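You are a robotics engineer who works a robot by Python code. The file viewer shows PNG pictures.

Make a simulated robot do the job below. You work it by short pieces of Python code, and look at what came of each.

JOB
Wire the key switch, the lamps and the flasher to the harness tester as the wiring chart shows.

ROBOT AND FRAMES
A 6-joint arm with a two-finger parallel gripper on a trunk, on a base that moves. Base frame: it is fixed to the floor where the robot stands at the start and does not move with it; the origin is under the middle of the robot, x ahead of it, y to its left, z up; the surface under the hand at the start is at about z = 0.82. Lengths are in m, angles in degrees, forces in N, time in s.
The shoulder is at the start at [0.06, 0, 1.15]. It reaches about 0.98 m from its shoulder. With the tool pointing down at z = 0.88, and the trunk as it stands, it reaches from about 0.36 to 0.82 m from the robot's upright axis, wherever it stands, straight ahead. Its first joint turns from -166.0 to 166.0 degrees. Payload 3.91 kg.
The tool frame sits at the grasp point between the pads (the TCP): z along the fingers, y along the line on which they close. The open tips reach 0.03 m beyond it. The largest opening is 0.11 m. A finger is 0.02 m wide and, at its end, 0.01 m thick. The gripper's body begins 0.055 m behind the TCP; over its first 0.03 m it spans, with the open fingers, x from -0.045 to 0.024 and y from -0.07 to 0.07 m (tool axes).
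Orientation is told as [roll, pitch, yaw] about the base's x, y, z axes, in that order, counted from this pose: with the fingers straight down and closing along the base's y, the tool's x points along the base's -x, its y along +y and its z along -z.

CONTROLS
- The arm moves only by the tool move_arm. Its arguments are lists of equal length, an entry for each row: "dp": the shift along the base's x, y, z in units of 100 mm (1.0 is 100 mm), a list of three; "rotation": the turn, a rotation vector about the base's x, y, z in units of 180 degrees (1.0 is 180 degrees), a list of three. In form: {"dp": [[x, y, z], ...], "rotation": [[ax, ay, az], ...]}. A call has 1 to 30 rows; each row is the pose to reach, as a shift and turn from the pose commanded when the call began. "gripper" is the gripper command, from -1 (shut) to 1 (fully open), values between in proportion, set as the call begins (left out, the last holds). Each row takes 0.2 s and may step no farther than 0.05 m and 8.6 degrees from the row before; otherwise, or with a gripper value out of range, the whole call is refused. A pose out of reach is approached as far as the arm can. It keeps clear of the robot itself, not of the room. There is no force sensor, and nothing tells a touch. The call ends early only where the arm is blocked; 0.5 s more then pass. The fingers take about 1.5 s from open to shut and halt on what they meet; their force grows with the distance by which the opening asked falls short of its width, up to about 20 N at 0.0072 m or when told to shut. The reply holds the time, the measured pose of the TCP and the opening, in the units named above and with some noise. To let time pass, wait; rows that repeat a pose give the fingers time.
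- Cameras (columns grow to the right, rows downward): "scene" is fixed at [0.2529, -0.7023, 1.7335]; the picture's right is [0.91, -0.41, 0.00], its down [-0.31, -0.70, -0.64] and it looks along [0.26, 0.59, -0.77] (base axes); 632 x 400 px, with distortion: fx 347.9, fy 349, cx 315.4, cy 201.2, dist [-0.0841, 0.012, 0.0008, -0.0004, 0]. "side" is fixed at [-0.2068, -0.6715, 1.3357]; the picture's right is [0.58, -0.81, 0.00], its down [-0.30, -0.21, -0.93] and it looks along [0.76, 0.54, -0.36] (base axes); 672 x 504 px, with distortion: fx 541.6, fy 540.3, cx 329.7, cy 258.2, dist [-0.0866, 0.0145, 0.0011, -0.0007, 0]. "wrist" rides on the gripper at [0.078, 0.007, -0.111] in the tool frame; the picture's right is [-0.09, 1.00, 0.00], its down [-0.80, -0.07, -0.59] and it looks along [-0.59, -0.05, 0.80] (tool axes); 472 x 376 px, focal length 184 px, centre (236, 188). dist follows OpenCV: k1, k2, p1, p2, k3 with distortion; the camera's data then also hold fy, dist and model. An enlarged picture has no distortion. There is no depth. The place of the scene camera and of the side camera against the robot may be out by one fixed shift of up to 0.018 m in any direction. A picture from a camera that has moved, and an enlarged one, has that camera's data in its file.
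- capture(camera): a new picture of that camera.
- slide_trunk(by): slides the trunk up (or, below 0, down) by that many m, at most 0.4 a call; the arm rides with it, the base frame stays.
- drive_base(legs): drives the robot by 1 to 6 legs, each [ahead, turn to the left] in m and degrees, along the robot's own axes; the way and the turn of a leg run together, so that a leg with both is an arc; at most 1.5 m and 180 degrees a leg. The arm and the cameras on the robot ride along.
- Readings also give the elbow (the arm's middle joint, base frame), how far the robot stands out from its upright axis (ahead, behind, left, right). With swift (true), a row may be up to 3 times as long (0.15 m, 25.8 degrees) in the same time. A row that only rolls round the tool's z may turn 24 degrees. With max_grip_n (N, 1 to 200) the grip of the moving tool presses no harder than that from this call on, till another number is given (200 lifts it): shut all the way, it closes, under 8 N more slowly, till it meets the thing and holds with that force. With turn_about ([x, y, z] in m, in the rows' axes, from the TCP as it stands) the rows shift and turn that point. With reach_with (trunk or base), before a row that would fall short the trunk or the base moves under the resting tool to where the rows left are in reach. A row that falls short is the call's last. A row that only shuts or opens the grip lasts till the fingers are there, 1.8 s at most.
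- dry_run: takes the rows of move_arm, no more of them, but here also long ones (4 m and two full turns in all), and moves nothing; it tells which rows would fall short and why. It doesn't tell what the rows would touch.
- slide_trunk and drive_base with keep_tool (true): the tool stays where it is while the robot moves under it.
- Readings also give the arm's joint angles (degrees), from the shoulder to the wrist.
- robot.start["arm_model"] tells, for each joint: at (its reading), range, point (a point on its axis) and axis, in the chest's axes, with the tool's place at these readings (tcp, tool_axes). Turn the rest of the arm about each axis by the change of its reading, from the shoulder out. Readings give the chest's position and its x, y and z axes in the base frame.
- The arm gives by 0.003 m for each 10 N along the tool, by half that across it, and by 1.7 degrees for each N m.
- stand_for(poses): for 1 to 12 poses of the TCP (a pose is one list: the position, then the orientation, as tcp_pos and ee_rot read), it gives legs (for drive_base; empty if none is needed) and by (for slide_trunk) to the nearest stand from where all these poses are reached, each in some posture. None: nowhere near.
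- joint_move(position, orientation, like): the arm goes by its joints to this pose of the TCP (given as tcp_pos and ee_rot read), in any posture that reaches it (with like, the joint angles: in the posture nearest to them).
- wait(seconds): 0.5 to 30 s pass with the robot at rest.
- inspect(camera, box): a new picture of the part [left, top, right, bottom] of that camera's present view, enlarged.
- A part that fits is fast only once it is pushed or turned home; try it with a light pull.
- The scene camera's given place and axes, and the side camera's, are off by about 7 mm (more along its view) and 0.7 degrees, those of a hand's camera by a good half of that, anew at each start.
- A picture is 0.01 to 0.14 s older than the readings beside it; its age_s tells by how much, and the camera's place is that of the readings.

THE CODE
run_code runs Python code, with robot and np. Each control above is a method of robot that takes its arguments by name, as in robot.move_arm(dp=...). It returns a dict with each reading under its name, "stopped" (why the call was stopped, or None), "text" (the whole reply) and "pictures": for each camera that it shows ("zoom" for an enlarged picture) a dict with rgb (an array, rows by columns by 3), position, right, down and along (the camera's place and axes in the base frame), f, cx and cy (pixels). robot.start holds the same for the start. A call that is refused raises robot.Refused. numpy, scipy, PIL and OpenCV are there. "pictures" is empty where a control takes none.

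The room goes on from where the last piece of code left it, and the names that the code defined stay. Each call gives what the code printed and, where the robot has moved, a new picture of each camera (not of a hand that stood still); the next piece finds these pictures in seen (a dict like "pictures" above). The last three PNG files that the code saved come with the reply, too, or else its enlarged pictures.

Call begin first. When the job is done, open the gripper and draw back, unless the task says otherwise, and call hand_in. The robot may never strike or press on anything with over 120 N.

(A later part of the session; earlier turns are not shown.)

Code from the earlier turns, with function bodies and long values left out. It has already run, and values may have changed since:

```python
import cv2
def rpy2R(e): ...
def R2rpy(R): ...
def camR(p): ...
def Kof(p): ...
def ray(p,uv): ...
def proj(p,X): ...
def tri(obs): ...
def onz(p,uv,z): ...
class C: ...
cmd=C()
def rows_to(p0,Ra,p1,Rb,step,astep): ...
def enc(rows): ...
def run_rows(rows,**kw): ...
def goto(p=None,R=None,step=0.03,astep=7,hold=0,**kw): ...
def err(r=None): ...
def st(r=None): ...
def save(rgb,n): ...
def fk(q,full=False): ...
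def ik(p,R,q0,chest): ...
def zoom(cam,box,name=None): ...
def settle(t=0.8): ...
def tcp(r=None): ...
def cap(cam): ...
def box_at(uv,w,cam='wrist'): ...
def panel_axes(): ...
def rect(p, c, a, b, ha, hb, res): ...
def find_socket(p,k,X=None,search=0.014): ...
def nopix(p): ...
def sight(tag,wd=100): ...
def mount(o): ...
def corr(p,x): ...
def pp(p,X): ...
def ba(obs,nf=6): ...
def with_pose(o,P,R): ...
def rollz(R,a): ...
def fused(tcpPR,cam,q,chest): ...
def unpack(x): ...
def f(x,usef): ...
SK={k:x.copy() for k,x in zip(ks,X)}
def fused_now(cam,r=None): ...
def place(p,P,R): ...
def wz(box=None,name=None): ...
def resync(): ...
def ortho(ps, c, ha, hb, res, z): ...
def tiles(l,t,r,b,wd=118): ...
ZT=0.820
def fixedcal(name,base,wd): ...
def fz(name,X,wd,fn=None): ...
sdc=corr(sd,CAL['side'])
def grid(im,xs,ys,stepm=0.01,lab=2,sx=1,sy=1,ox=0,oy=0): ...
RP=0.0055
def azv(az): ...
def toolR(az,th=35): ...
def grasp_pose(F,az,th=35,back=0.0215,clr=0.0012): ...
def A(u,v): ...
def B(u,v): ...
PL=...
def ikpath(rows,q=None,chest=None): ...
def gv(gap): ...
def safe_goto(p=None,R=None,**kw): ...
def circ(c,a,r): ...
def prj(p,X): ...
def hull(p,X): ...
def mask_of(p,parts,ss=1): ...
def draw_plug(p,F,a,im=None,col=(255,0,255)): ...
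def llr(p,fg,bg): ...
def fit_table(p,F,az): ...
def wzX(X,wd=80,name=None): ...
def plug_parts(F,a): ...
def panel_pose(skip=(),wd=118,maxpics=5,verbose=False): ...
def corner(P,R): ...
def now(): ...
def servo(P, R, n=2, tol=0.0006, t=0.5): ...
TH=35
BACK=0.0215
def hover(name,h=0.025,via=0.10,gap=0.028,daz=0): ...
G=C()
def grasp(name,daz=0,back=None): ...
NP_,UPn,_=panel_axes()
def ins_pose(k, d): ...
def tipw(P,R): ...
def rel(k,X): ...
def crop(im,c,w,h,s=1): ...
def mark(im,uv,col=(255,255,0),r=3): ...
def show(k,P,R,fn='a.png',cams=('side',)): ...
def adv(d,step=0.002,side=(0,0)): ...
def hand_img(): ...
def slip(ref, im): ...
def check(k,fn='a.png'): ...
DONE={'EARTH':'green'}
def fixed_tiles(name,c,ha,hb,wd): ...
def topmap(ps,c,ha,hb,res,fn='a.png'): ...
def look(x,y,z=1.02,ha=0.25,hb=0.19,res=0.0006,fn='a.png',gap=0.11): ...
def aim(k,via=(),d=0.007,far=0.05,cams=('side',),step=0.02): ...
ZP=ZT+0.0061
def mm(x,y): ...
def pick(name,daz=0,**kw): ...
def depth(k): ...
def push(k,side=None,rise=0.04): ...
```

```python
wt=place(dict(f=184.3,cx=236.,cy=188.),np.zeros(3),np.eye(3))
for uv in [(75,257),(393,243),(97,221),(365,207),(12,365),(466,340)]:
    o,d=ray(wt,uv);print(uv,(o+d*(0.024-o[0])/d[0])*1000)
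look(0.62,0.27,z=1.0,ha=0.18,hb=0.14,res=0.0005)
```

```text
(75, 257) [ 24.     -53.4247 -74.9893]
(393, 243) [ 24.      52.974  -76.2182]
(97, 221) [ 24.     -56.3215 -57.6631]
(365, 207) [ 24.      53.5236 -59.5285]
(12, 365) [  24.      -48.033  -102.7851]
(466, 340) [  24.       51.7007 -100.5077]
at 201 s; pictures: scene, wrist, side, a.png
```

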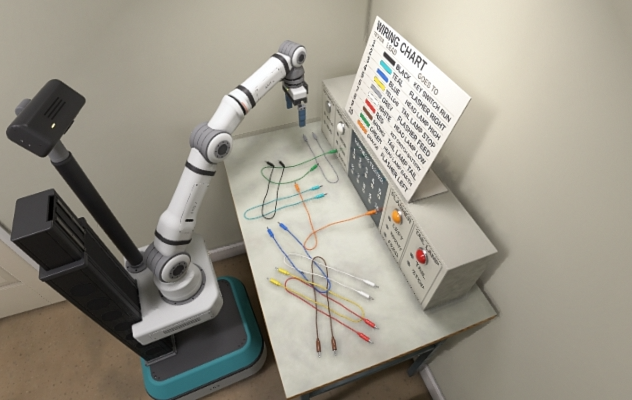

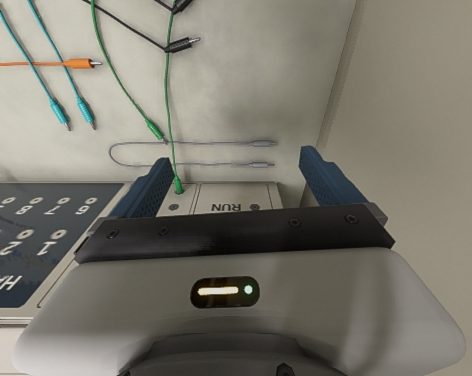

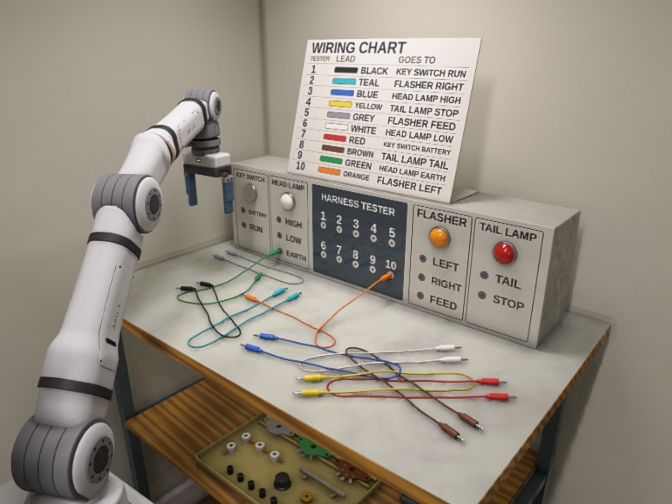

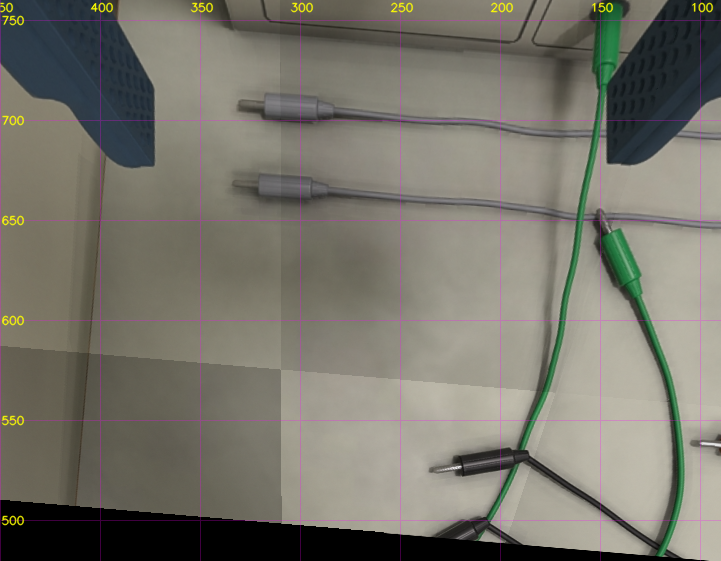

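```python
def boxpts(xs,ys,zs): return [(x,y,z) for x in xs for y in ys for z in zs]
ring=lambda r,z:[(r*np.cos(t),r*np.sin(t),z) for t in np.linspace(0,2*np.pi,12,endpoint=False)]
GP=np.array(boxpts((-0.024,0.024),(-0.056,-0.028,0,0.028,0.056),(-0.055,-0.08,-0.107))+boxpts((-0.045,),(-0.025,0,0.025),(-0.058,-0.095))+boxpts((0.07,0.104),(-0.01,0.024),(-0.108,-0.148))+ring(0.04,-0.14)+ring(0.05,-0.17)+ring(0.06,-0.205))
LAMPS=[SK['HIGH']-0.035*UPn,SK['LEFT']-0.035*UPn,SK['TAIL']-0.035*UPn,SK['BATTERY']-0.035*UPn]
for l in LAMPS: l[2]=0.985
def clearance(P,R):
    X=P+GP@R.T;d=-(X-SK['T8'])@NP_
    d=d+np.maximum(0,X[:,2]-1.045)*0.15
    c=min(d.min(),(X[:,2]-ZT).min(),(0.42-X[:,1]).min())
    for l in LAMPS: c=min(c,(np.linalg.norm(X-l,axis=1)-0.024).min())
    return c
_sg=safe_goto
def safe_goto(p=None,R=None,**kw):
    p=cmd.p if p is None else np.array(p,float);R=cmd.R if R is None else (np.array(R) if np.ndim(R)==2 else rpy2R(R))
    c=min(clearance(*r) for r in rows_to(cmd.p,cmd.R,p,R,0.01,3))
    if c<0.008: raise RuntimeError('clearance %.3f'%c)
    return _sg(p,R,**kw)
w=wz()
for l in LAMPS: print(proj(sdc,l).round())
PL['grey1']=(mm(668,321),86);PL['grey2']=(mm(707,318),85)
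print([round(clearance(*(lambda P,R:(P+[0,0,h],R))(*grasp_pose(PL['grey1'][0],86+dz))),3) for dz in(0,-8) for h in (0,0.03,0.1)])
safe_goto([0.58,0.27,0.97],toolR(78),gripper=gv(0.028))
pick('grey1',daz=-8,via=0.06);save(G.pickim,'a.png')
```

```text
[289. 202.]
[440. 238.]
[505. 254.]
[251. 193.]
[np.float64(0.01), np.float64(-0.0), np.float64(0.005), np.float64(0.025), np.float64(0.013), np.float64(0.015)]
Traceback (most recent call last):
  File "code30", line 24, in <module>
    pick('grey1',daz=-8,via=0.06);save(G.pickim,'a.png')
    ~~~~^^^^^^^^^^^^^^^^^^^^^^^^^
  File "code27", line 6, in pick
    im=hover(name,daz=daz,**kw);grasp(name,daz)
  File "code20", line 19, in hover
    safe_goto(P+[0,0,h],R,gripper=gv(gap));settle()
    ~~~~~~~~~^^^^^^^^^^^^^^^^^^^^^^^^^^^^^
  File "code30", line 17, in safe_goto
    if c<0.008: raise RuntimeError('clearance %.3f'%c)
                ^^^^^^^^^^^^^^^^^^^^^^^^^^^^^^^^^^^^^^
RuntimeError: clearance 0.006
at 205 s; pictures: scene, wrist, side
```

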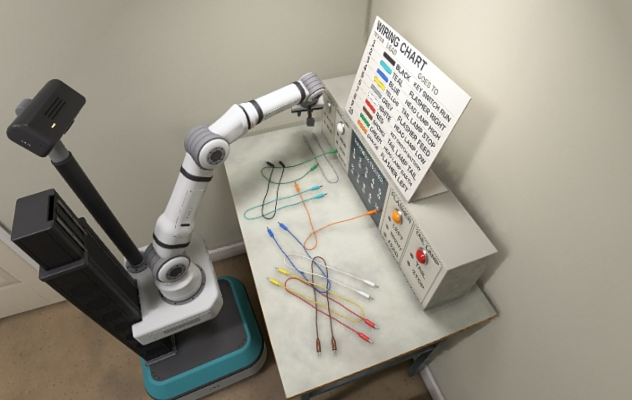

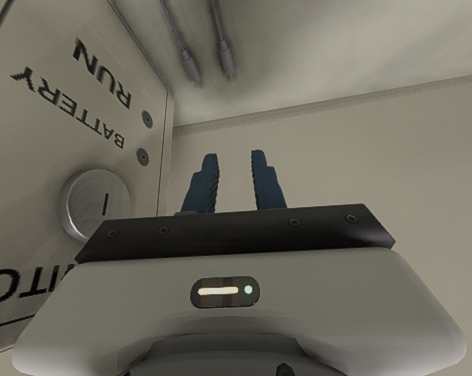

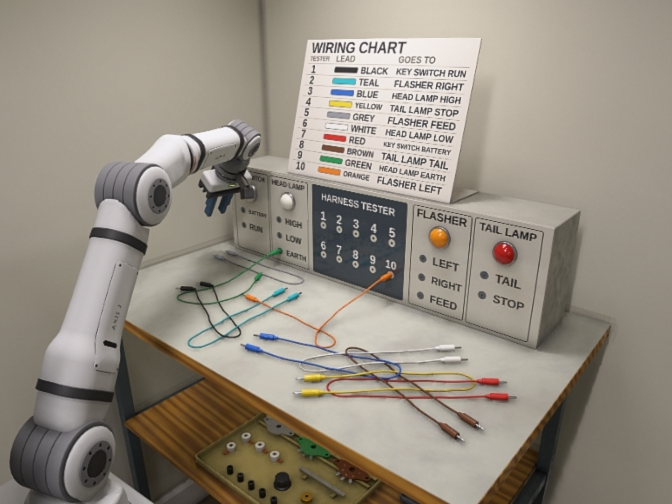

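```python
safe_goto(cmd.p-[0.012,0,0],toolR(73))
print([round(clearance(*(lambda P,R:(P+[0,0,h],R))(*grasp_pose(PL['grey1'][0],73))),3) for h in (0,0.025,0.05,0.07,0.1)])
P,R=grasp_pose(PL['grey1'][0],73);safe_goto(P+[-0.008,0,0.025],R)
pick('grey1',daz=-13,via=0.03);save(G.pickim,'a.png')
```

```text
[np.float64(0.031), np.float64(0.021), np.float64(0.012), np.float64(0.009), np.float64(0.018)]
grey1 fit [0.6666 0.3133 0.8261] 85.6 shift [-1.4 -7.7  0. ] -0.4 score 0.57
at grasp: err [-0.4  0.7 -0.3] plug refit [ -2.  -20.4   0. ] 3.5 0.53
gap 0.0097 F in tool [-10.1403   0.      37.4261]
at 217 s; pictures: scene, wrist, side, a.png
```

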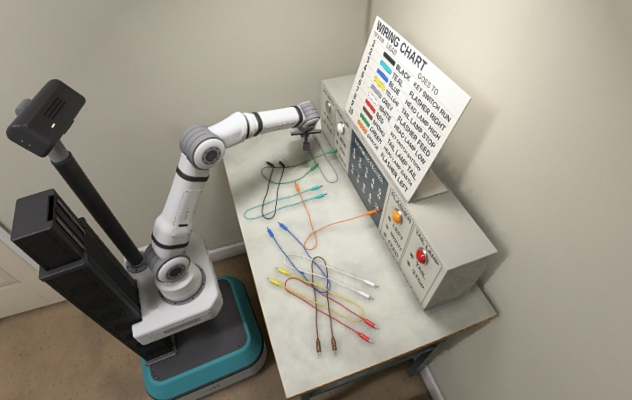

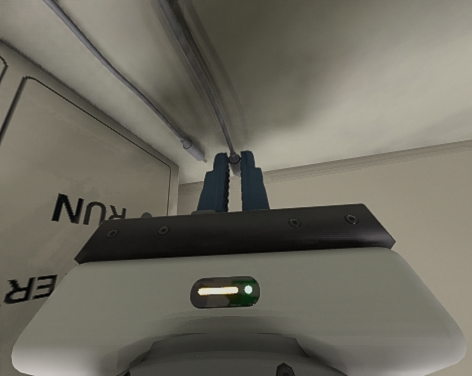

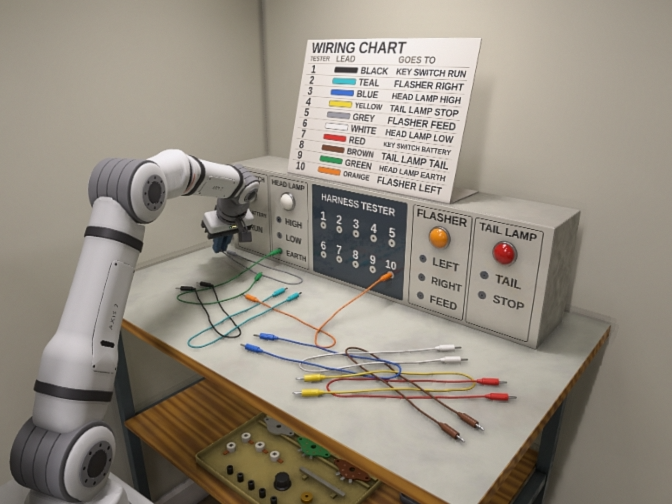

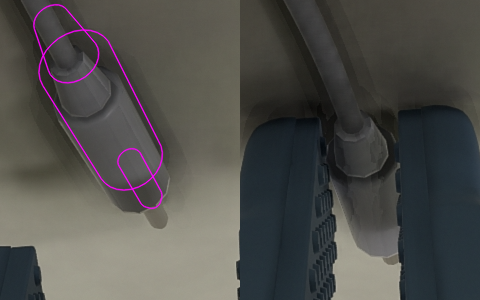

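```python
from scipy.ndimage import gaussian_filter
def llr(p,fg,bg):
    im=np.log(cv2.GaussianBlur(p['rgb'].astype(np.float32),(0,0),1.3)+6)
    f1=im[...,0]-im[...,1];f2=im[...,2]-im[...,1];f3=im.mean(2)
    f1=f1-np.median(f1[bg]);f2=f2-np.median(f2[bg])
    q=lambda f:np.clip((np.arcsinh(f/0.08)/0.13+24).astype(int),0,47)
    idx=(q(f1),q(f2),np.clip(((f3-2)/0.25).astype(int),0,15));hs=[]
    for m in (fg,bg):
        h=np.zeros((48,48,16));np.add.at(h,tuple(i[m] for i in idx),1);h=gaussian_filter(h,(0.8,0.8,1.2));hs.append(h/h.sum()+1e-7)
    G.L=(hs[0][idx]-hs[1][idx])/(hs[0][idx]+hs[1][idx]);return G.L
F=mm(668,321);F2,az2,s=fit_table(G.pre,F,86);print(F2,az2,s)
save(np.hstack([draw_plug(G.pre,F2,azv(az2)),cv2.cvtColor(((G.L+1)*127).astype(np.uint8),cv2.COLOR_GRAY2RGB)]),'a.png')
def put(F,az,gap=0.026,lift=0.025):
    P,R=grasp_pose(F,az,TH,BACK,0.0016)
    safe_goto([P[0],P[1],max(cmd.p[2],P[2]+0.02)],R,step=0.015);safe_goto(P+[0,0,0.006],R,step=0.008);servo(P+[0,0,0.003],R,1);goto(cmd.p-[0,0,0.003]);settle(0.5)
    goto(gripper=gv(gap),hold=2);settle(0.5);goto(cmd.p+[0,0,lift],step=0.01);settle(0.5);PL[G.name]=(np.array([F[0],F[1],ZP]),az)
put(mm(640,305),70);PL['grey1']=(mm(643,313),70)
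p=wzX(PL['grey1'][0]-0.01*azv(70));F2,az2,s=fit_table(p,*PL['grey1']);print(F2,az2,s)
save(np.hstack([draw_plug(p,F2,azv(az2)),cv2.cvtColor(((G.L+1)*127).astype(np.uint8),cv2.COLOR_GRAY2RGB)]),'b.png')
```

```text
[0.6679 0.3192 0.8261] 85.33517812591043 0.8065416028175898
[0.6382 0.3143 0.8261] 84.00776192211237 0.7703482122125485
at 224 s; pictures: scene, wrist, side, a.png, b.png
```

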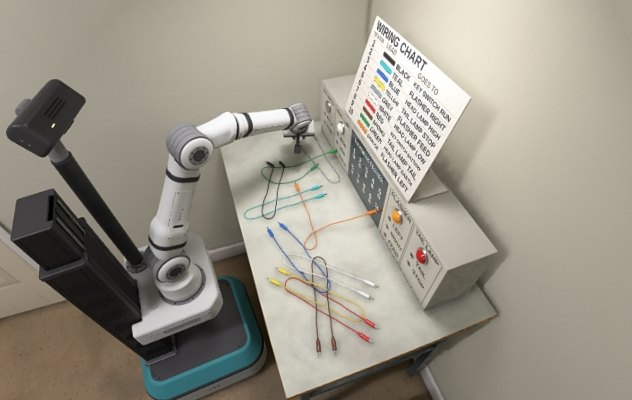

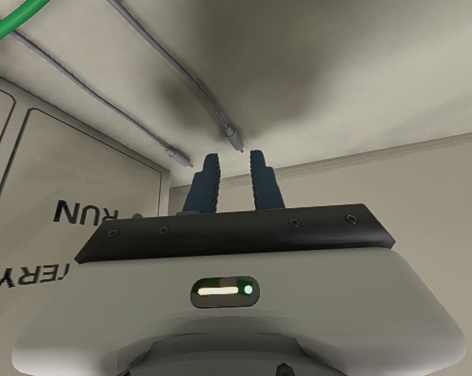

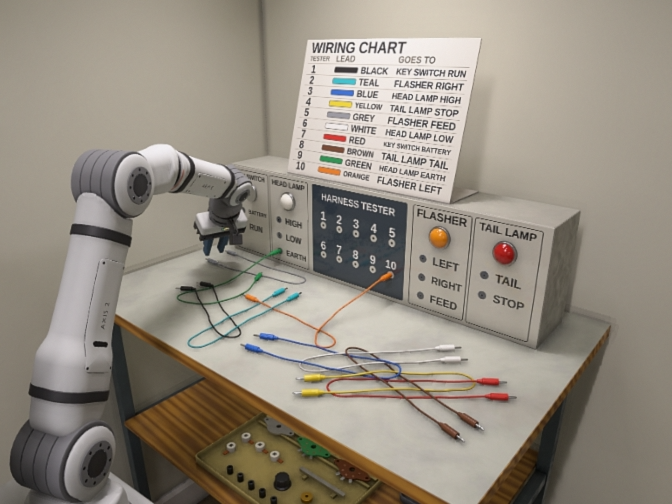

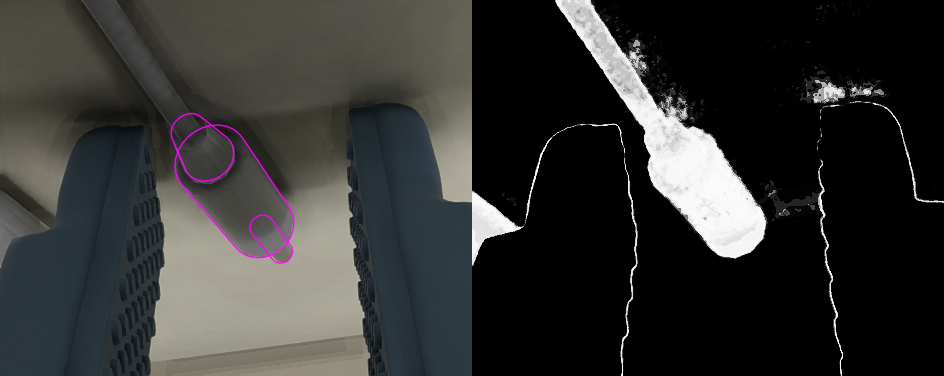

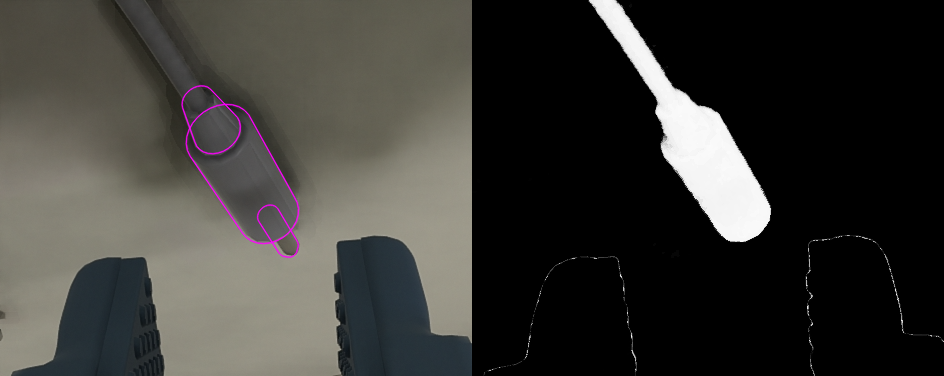

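```python
def pick(name,daz=0,tol=0.005,**kw):
    F0=PL[name][0].copy();im=hover(name,daz=daz,**kw)
    if G.score<0.68 or np.linalg.norm(PL[name][0]-F0)>tol: save(im,'a.png');raise RuntimeError('check the fit')
    grasp(name,daz)
    goto(cmd.p+[0,0,0.025],step=0.01);settle(0.5)
    G.pickim=np.hstack([crop(im,(236,188),240,300),crop(G.closed['rgb'],(236,200),240,300)]);save(G.pickim,'a.png')
_ft=fit_table
def fit_table(p,F,az):
    o=_ft(p,F,az);G.score=o[2];return o
PL['grey1']=(F2,az2)
pick('grey1',via=0.03)
safe_goto([0.59,0.22,0.92],toolR(40),step=0.015)
safe_goto([0.58,0.05,0.925],toolR(-5),step=0.015)
safe_goto([0.58,-0.2,0.925],toolR(-15),step=0.015);settle();print(slip(G.closed['rgb'],hand_img()))
fz('scene',np.array([0.62,0.12,0.83]),160,'b.png');
```

```text
grey1 fit [0.6375 0.3142 0.8261] 84.9 shift [-0.7 -0.1  0. ] 0.9 score 0.82
at grasp: err [ 0.4 -0.2  0.7] plug refit [ 0.6 -0.1  0. ] -0.1 0.77
gap 0.0096 F in tool [-10.5803   0.      37.9008]
(0, -1, 0.41)
at 247 s; pictures: scene, wrist, side, a.png, b.png
```

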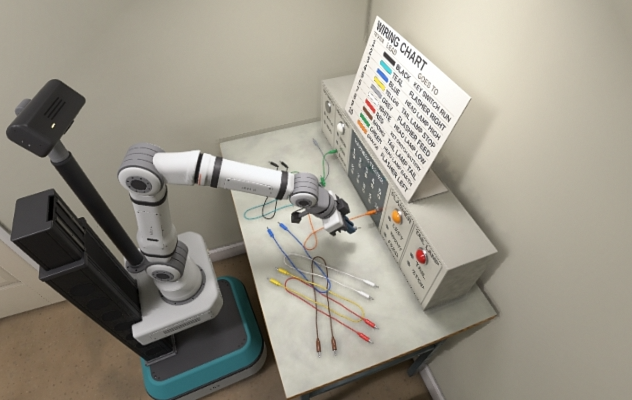

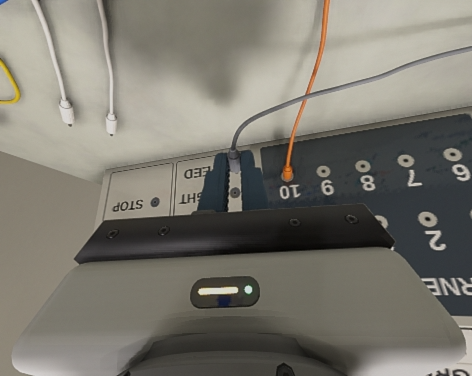

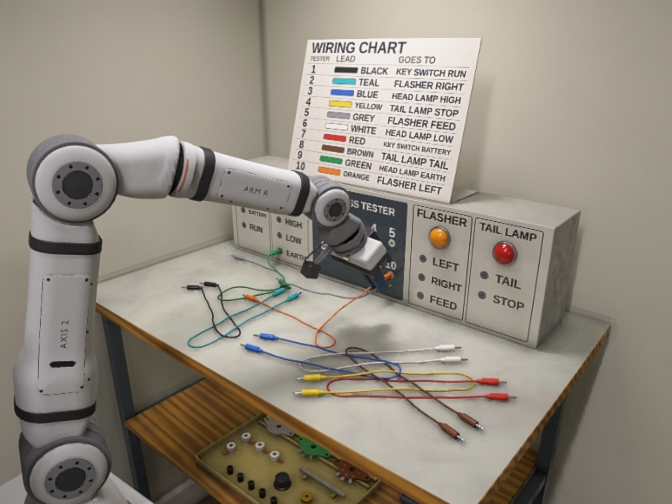

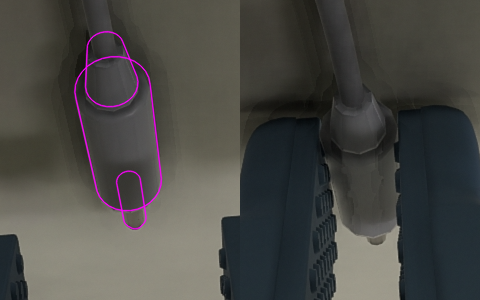

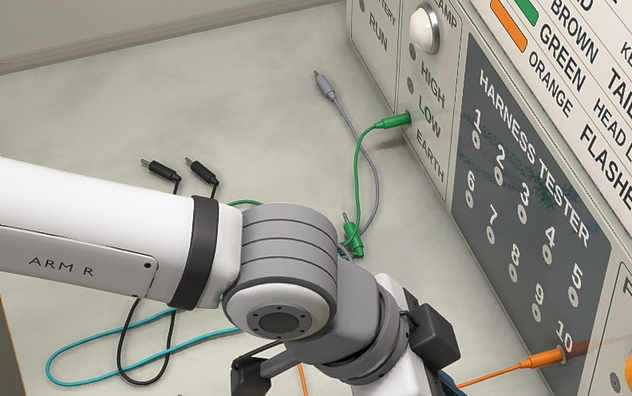

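```python
fz('side',np.array([0.62,0.08,0.83]),112,'a.png');
fz('side',np.array([0.56,0.13,0.83]),190,'b.png');
```

```text
at 252 s; pictures: a.png, b.png
```

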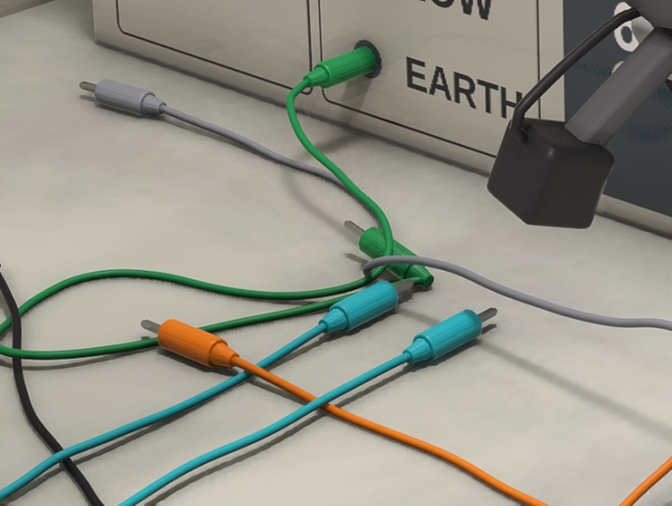

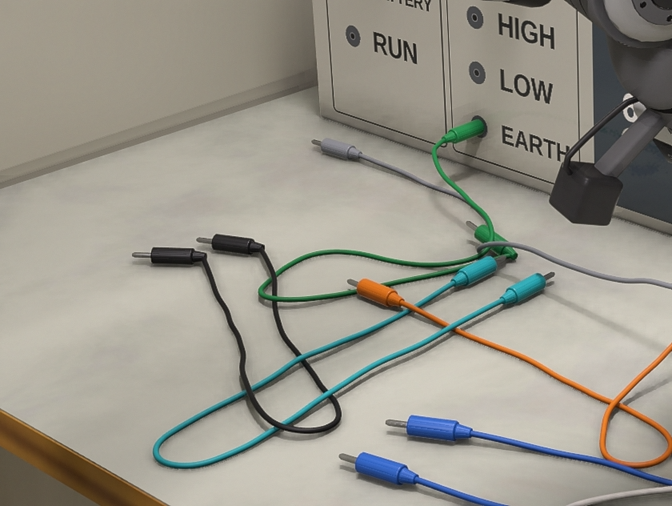

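```python
aim('FEED',via=[([0.61,-0.232,0.92],toolR(-5))],step=0.008,cams=('side',))
fz('side',np.array([0.62,0.08,0.83]),140,'a.png');
```

```text
pnp ['T9', 'T8'] res 0.01 d [ 0.1  0.2 -0.4] [-0.01  0.01 -0.01]
tip [-6.1  0.6 -0.9] slip (0, -2, 0.45) gap 0.0096
at 263 s; pictures: scene, wrist, side, b.png, a.png
```

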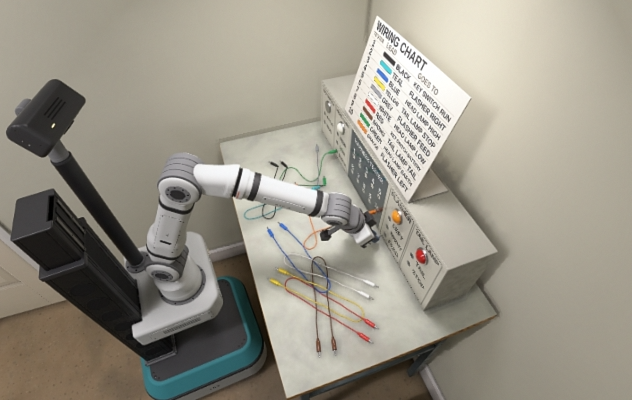

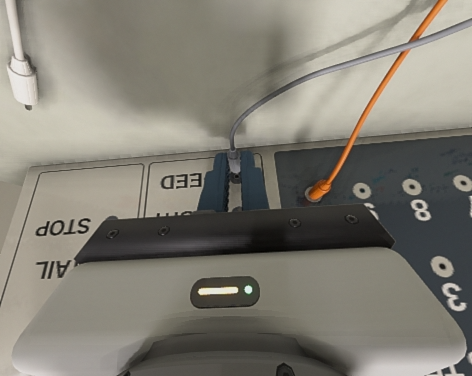

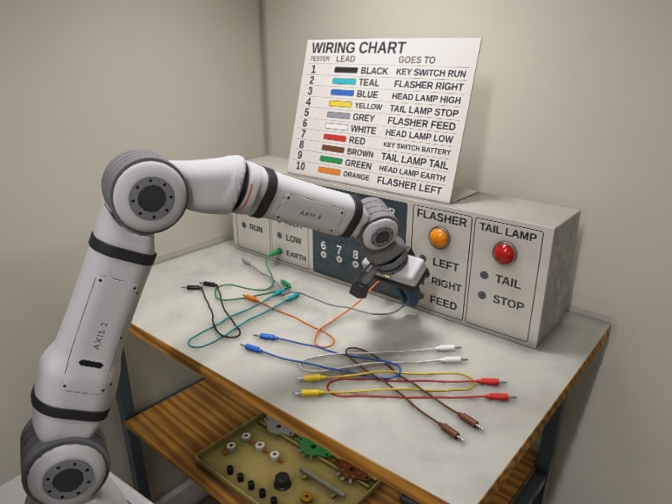

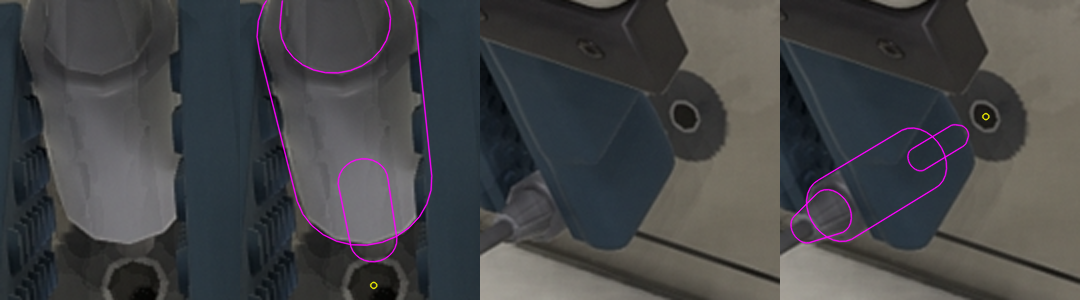

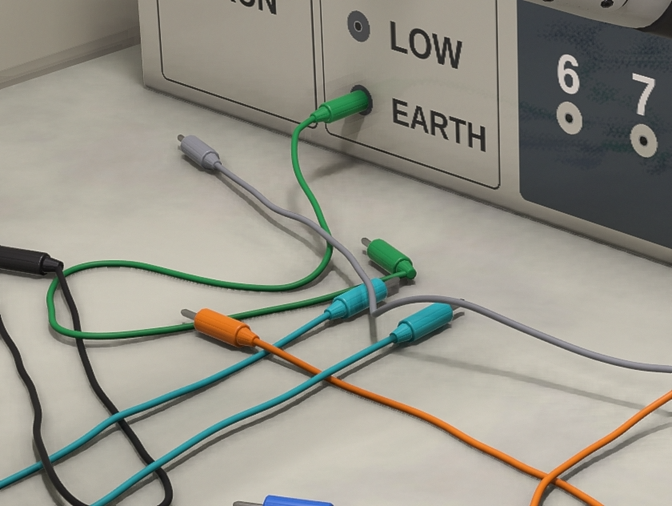

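```python
ok=push('FEED')
if ok: look(0.58,0.10,z=1.0,ha=0.2,hb=0.15,res=0.0005,fn='b.png')
```

```text
[(np.float64(-2.5), [-2.5, -1.1, -0.2], (0, 0)), (np.float64(3.5), [3.3, -0.2, 0.4], (0, 1)), (np.float64(10.5), [8.2, 0.0, 1.2], (0, 4)), (np.float64(18.5), [13.3, -0.2, 0.8], (0, 3)), (np.float64(20.5), [13.3, -0.9, 0.3], (0, 3)), (np.float64(9.8), [12.7, 0.0, 1.6], (0, 3))]
home depth 13.3 held True
at 283 s; pictures: scene, wrist, side, a.png, b.png
```

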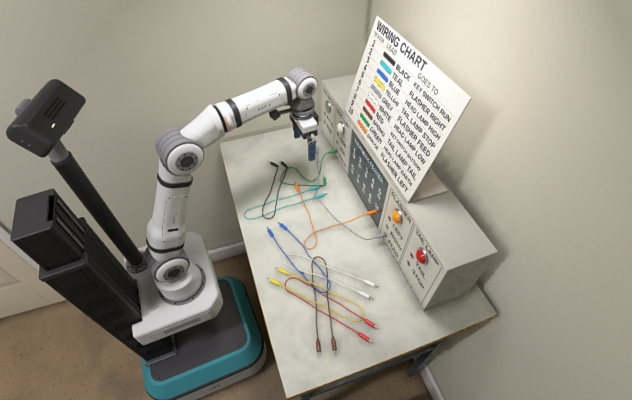

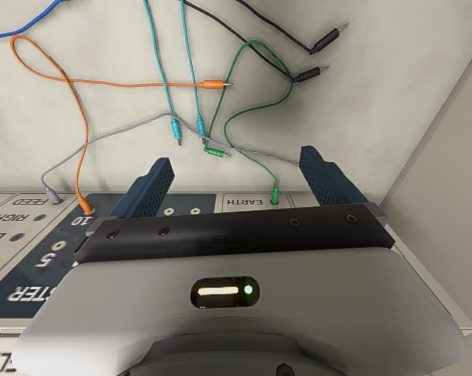

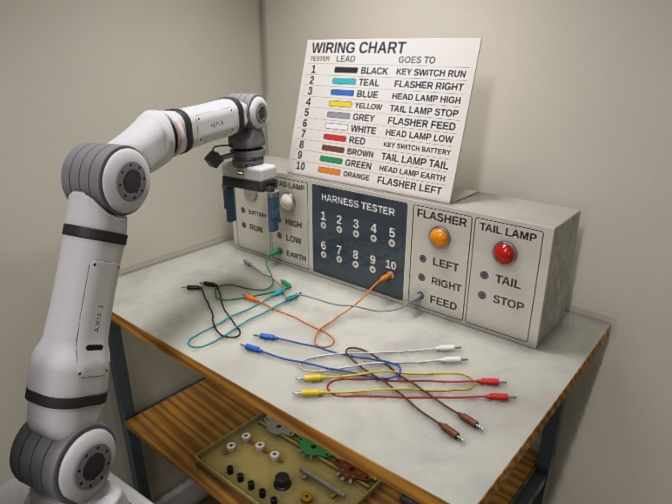

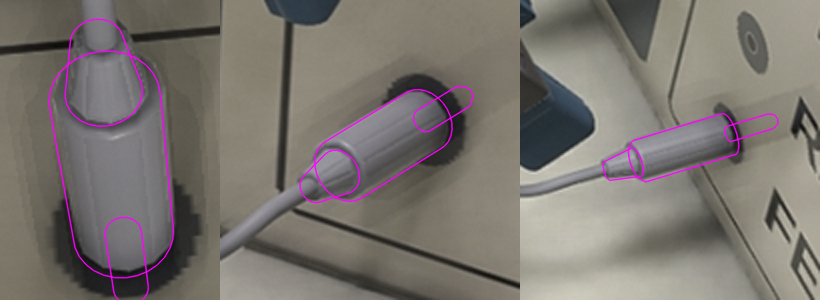

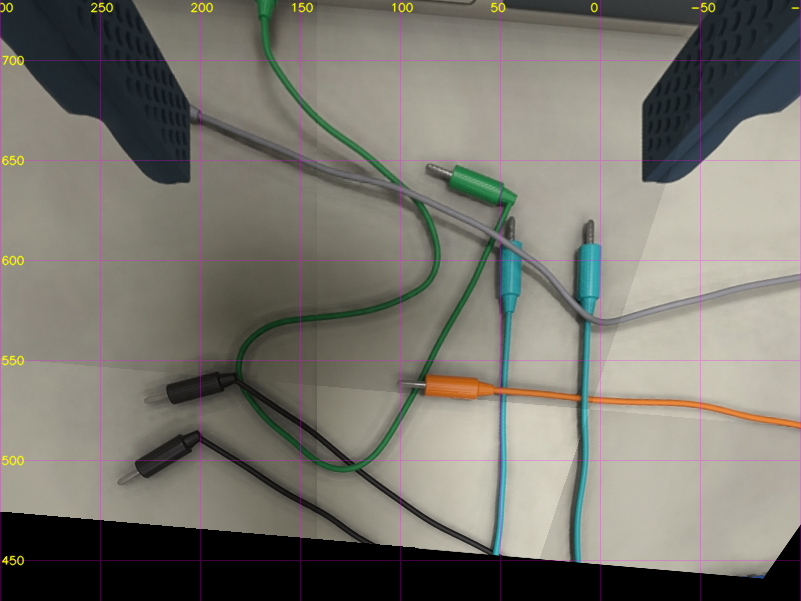

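```python
safe_goto([0.60,0.20,0.95],toolR(45),gripper=gv(0.028));settle()
F=mm(685,232);p=wzX(F-0.01*azv(68));F2,az2,s=fit_table(p,F,68);print(F2,az2,s);save(draw_plug(p,F2,azv(az2)),'a.png');PL['grey2']=(F2,az2)
for az in (az2,az2-10,az2-20): print([round(clearance(*(lambda P,R:(P+[0,0,h],R))(*grasp_pose(F2,az))),3) for h in (0,0.025,0.05,0.07,0.1)])
```

```text
[0.6847 0.2319 0.8261] 66.84852624830327 0.7754876119057176
[np.float64(0.014), np.float64(0.005), np.float64(0.01), np.float64(0.009), np.float64(0.003)]
[np.float64(0.024), np.float64(0.017), np.float64(0.017), np.float64(0.02), np.float64(0.019)]
[np.float64(0.036), np.float64(0.032), np.float64(0.027), np.float64(0.026), np.float64(0.032)]
at 286 s; pictures: scene, wrist, side, a.png
```

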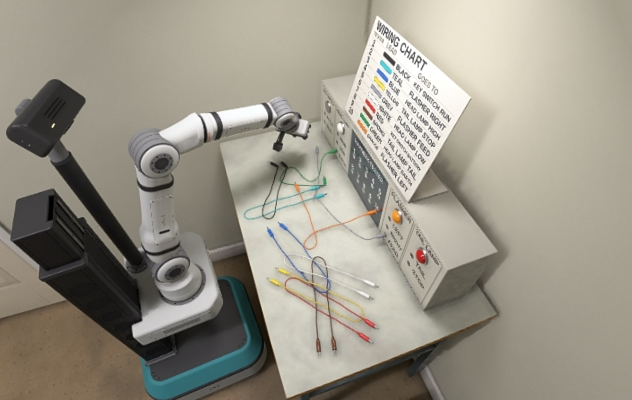

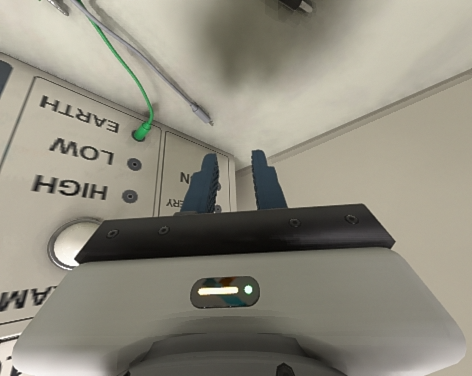

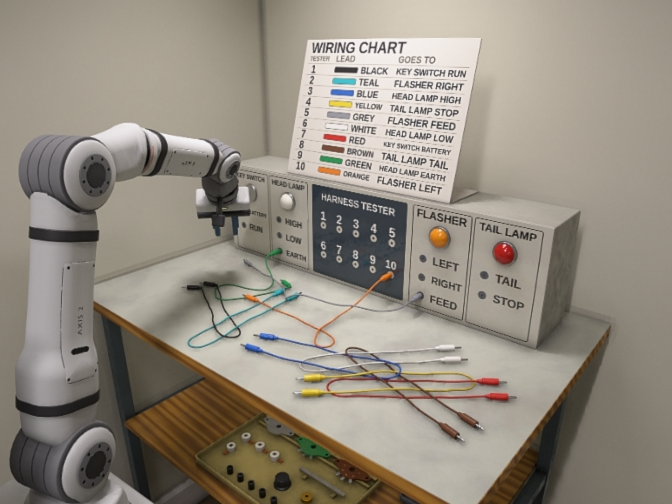

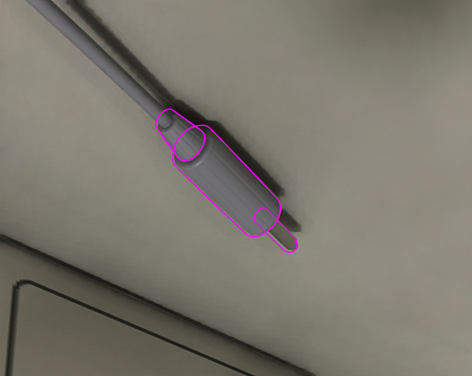

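```python
pick('grey2',daz=-10,via=0.06)
aim('T5',via=[([0.61,0.12,0.96],toolR(25)),([0.58,-0.02,1.06],toolR(0)),([0.56,-0.15,1.08],toolR(-5)),([0.58,-0.27,1.02],toolR(-5))],cams=('side',))
```

```text
grey2 fit [0.6844 0.2317 0.8261] 66.9 shift [-0.3 -0.2  0. ] 0.1 score 0.78
at grasp: err [0.2 0.  0.1] plug refit [ 0.2 -0.2  0. ] -0.9 0.75
gap 0.0096 F in tool [-10.62     0.      37.6371]
pnp ['T9', 'TAIL', 'STOP', 'LEFT', 'RIGHT', 'T3', 'T4', 'T7', 'T8', 'T1', 'T2', 'T6'] res 0.05 d [ 0.5 -0.5 -0.5] [ 0.02 -0.05 -0.05]
tip [-5.7 -0.1  0.2] slip (0, -2, 0.52) gap 0.0096
at 313 s; pictures: scene, wrist, side, a.png, b.png
```

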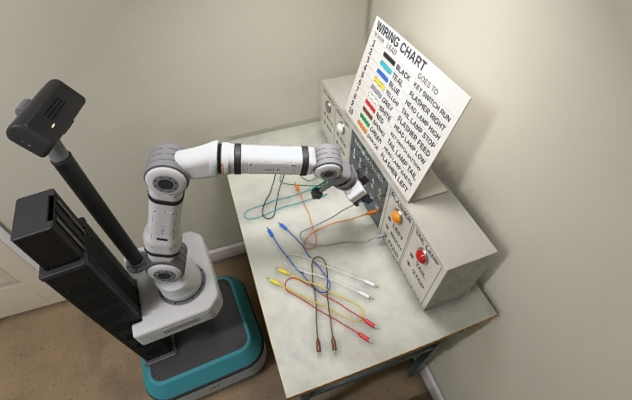

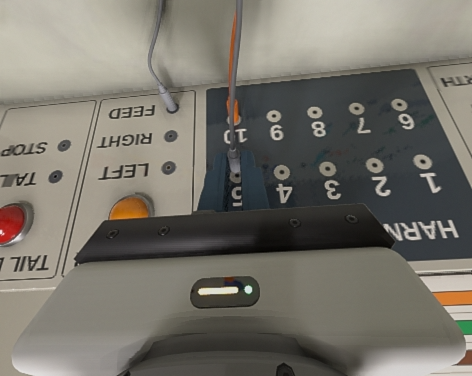

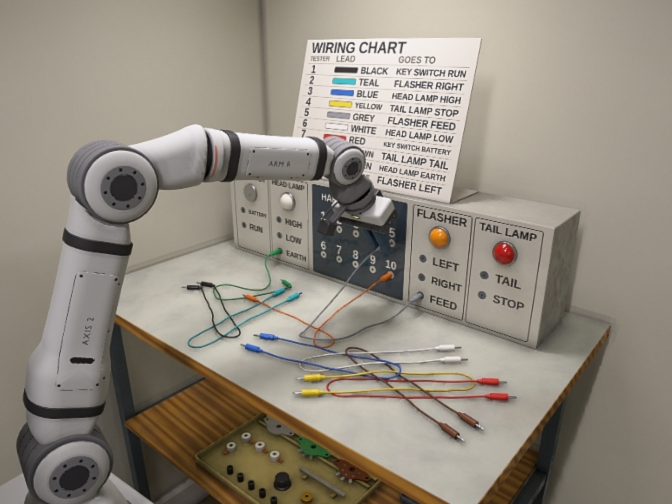

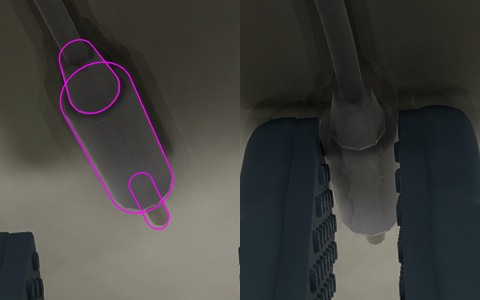

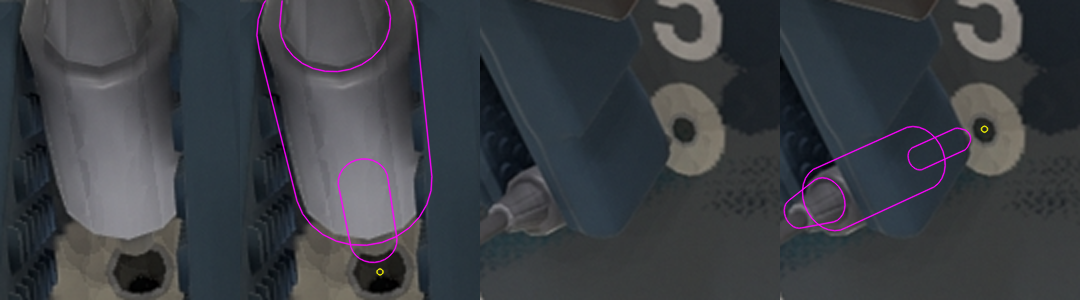

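```python
ok=push('T5',side=(0,0.0001))
if ok: look(0.56,0.03,z=1.02,ha=0.24,hb=0.18,res=0.0006,fn='b.png')
```

```text
[(np.float64(-2.5), [-3.3, -0.0, 0.9], (0, 0)), (np.float64(3.5), [2.2, 0.4, 1.5], (0, 1)), (np.float64(10.5), [7.9, 0.3, 0.8], (0, 1)), (np.float64(18.5), [13.8, -0.1, 1.3], (0, 1)), (np.float64(20.5), [13.2, -0.5, 1.0], (0, 1)), (np.float64(9.7), [12.3, -0.2, 2.0], (0, 1))]
home depth 13.2 held True
at 330 s; pictures: scene, wrist, side, a.png, b.png
```

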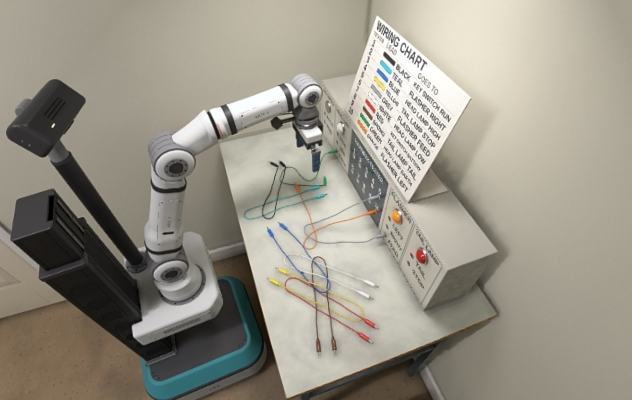

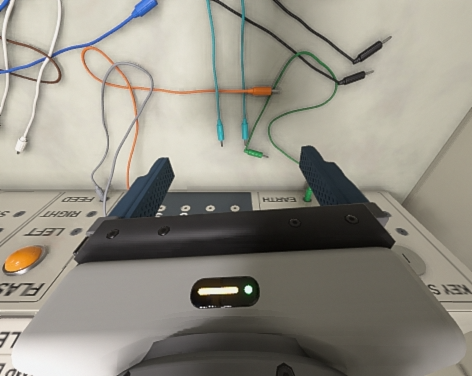

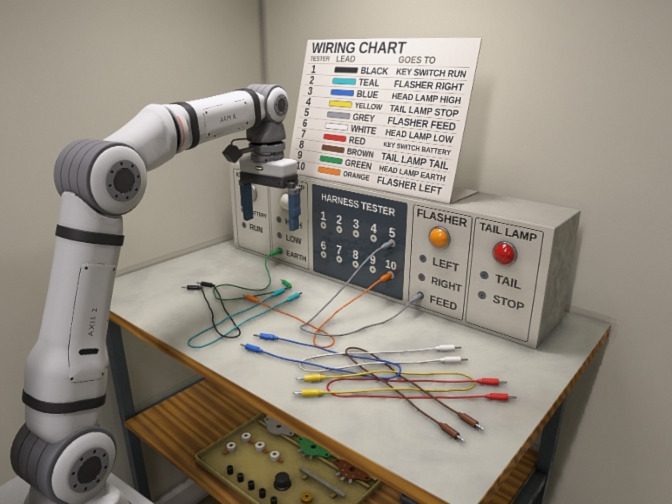

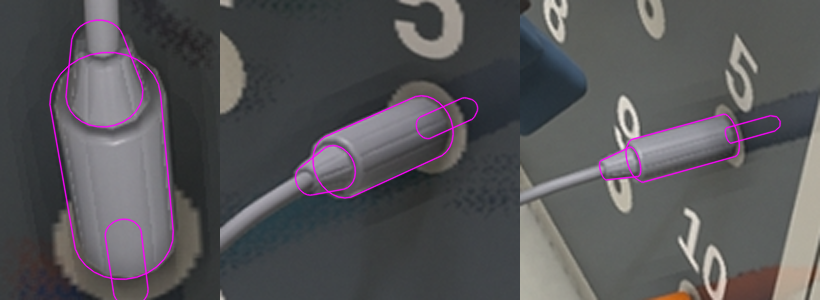

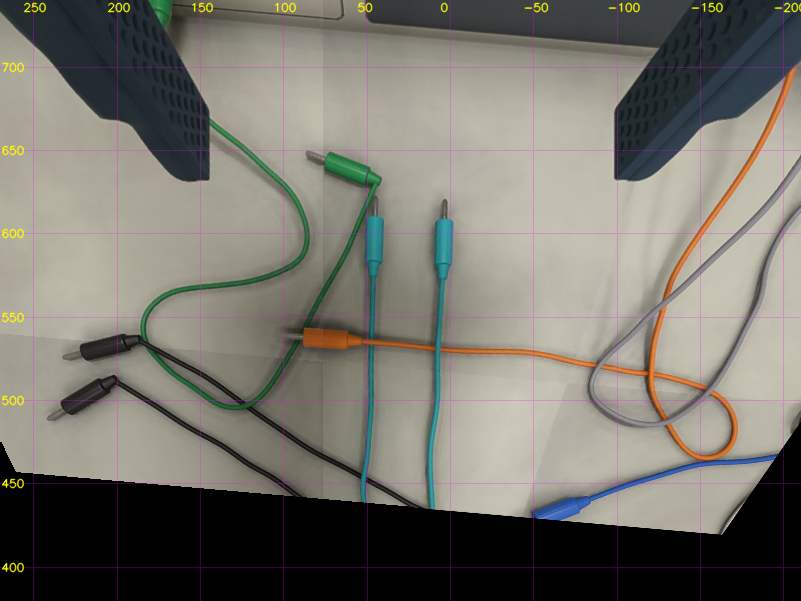

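```python
PL['teal2']=(mm(607,4),-1);PL['teal1']=(mm(609,45),-1)
pick('teal2')
aim('RIGHT',via=[([0.56,-0.05,0.93],toolR(-10)),([0.54,-0.14,0.96],toolR(-15)),([0.55,-0.26,0.96],toolR(-10))],step=0.015)
```

```text
teal2 fit [0.6063 0.0046 0.8261] -2.0 shift [-0.7  0.6  0. ] -1.0 score 0.82
at grasp: err [-1.2 -0.9  0.8] plug refit [-0.8 -0.2  0. ] -0.3 0.84
gap 0.0094 F in tool [-11.3821   0.      38.8097]
pnp ['STOP', 'T9', 'T7', 'T3'] res 0.02 d [ 0.6  0.1 -0.4] [ 0.04 -0.04 -0.04]
tip [-6.2 -0.2 -0.6] slip (0, -6, 0.41) gap 0.0093
at 357 s; pictures: scene, wrist, side, a.png, b.png
```

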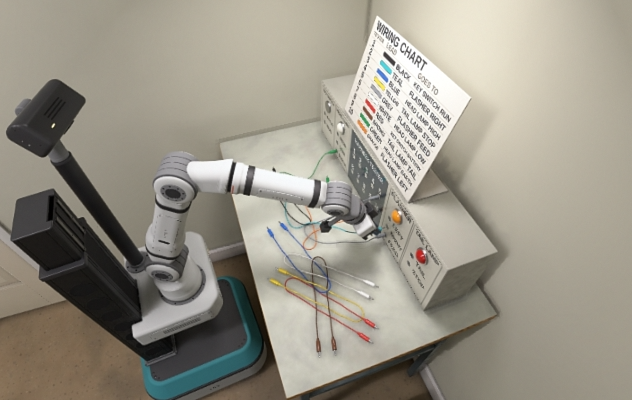

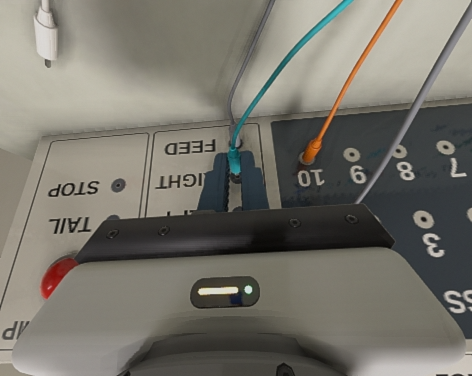

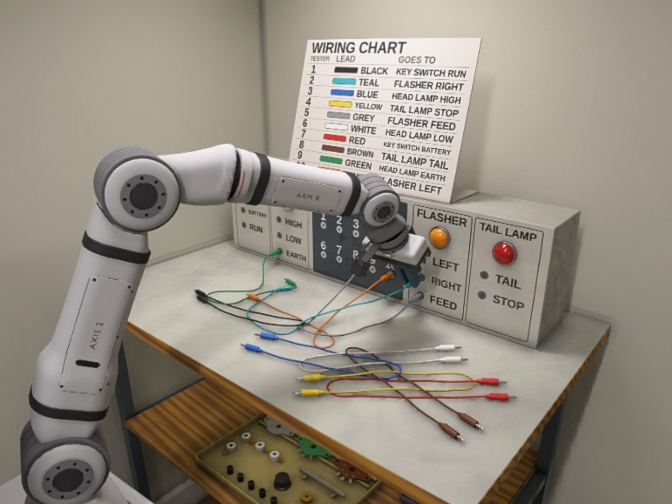

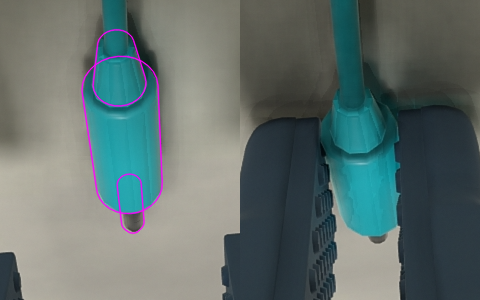

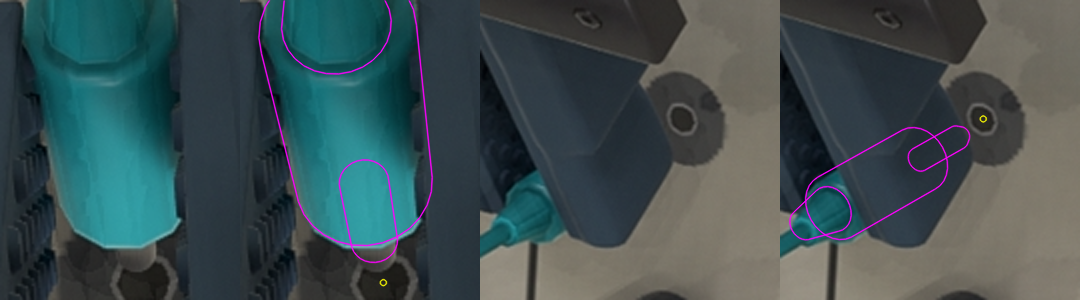

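```python
ok=push('RIGHT',side=(0,0))
if ok:
    safe_goto([0.58,-0.25,1.02]);look(0.55,0.05,z=1.04,ha=0.26,hb=0.18,res=0.0006,fn='b.png')
```

```text
[(np.float64(-2.5), [-3.3, 0.0, 0.7], (0, -1)), (np.float64(3.5), [1.5, -0.3, 0.5], (0, 0)), (np.float64(10.5), [7.8, -0.4, 0.9], (1, 5)), (np.float64(18.5), [15.0, 0.1, 0.8], (1, 4)), (np.float64(20.5), [15.1, -0.0, 1.0], (1, 4)), (np.float64(11.6), [13.7, -0.6, 1.3], (1, 4))]
home depth 15.1 held False
at 366 s; pictures: scene, wrist, side, b.png
```

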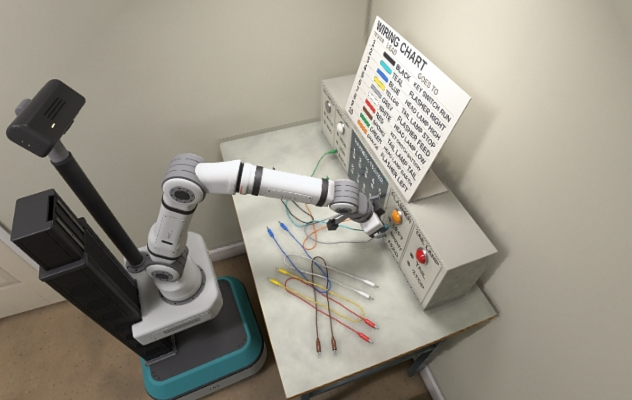

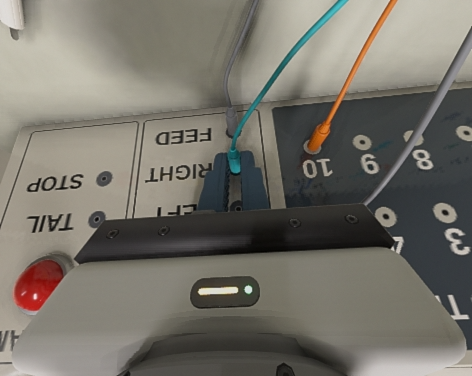

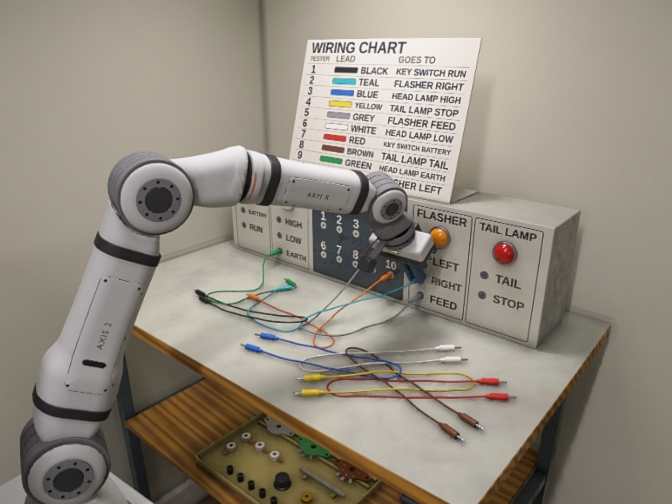

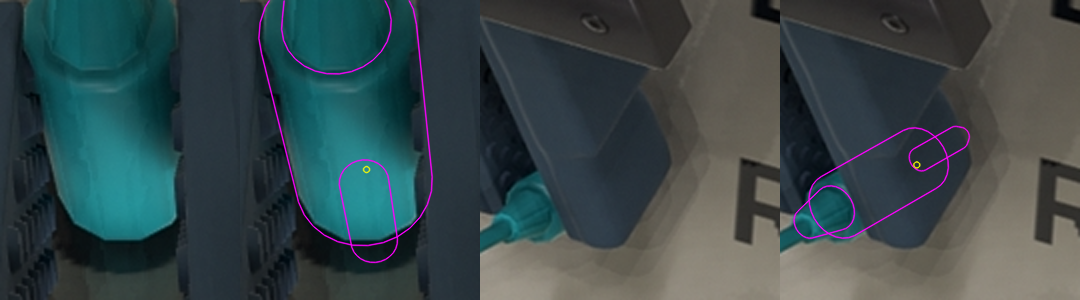

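```python
k='RIGHT'
def vdepth(k):
    P,R,n=panel_pose(skip=tuple(DONE)+(k,),maxpics=3);return rel(k,tipw(P,R)).round(2),n
for d in (0,0.003,0.003,-0.006,-0.002,-0.0015,-0.0015,0.005):
    adv(d) if d else None
    m,c=depth(k);print(c.round(1),m.round(1),vdepth(k),slip(G.closed['rgb'],hand_img()))
save(np.zeros((8,8,3),np.uint8),'z.png')
```

```text
[14.2  0.   0.2] [14.3 -0.3  1. ] (array([13.96, -0.11,  0.44]), 2) (0, -2, 0.49)
[17.2  0.   0.2] [14.3 -0.3  0.8] (array([14.01, -0.13,  0.1 ]), 2) (0, -3, 0.47)
[20.2  0.   0.2] [13.6 -0.3 -0.3] (array([14.1 , -0.01, -0.09]), 2) (0, -4, 0.42)
[14.2  0.   0.2] [13.1  0.3  0.6] (array([14.07,  0.02,  0.22]), 2) (0, -3, 0.47)
[12.2  0.   0.2] [13.8  0.2  0.8] (array([14.01, -0.06,  0.29]), 2) (0, -3, 0.49)
[10.7  0.   0.2] [14.   0.5  0.8] (array([13.92,  0.05,  0.31]), 2) (0, -2, 0.49)
[9.2 0.  0.2] [11.9 -0.5  0.1] (array([12.07,  0.06,  0.32]), 2) (0, -3, 0.49)
[14.2  0.   0.2] [11.3 -0.5  0.4] (array([12.06,  0.03,  0.33]), 2) (0, -3, 0.45)
at 375 s; pictures: scene, wrist, side, z.png
```

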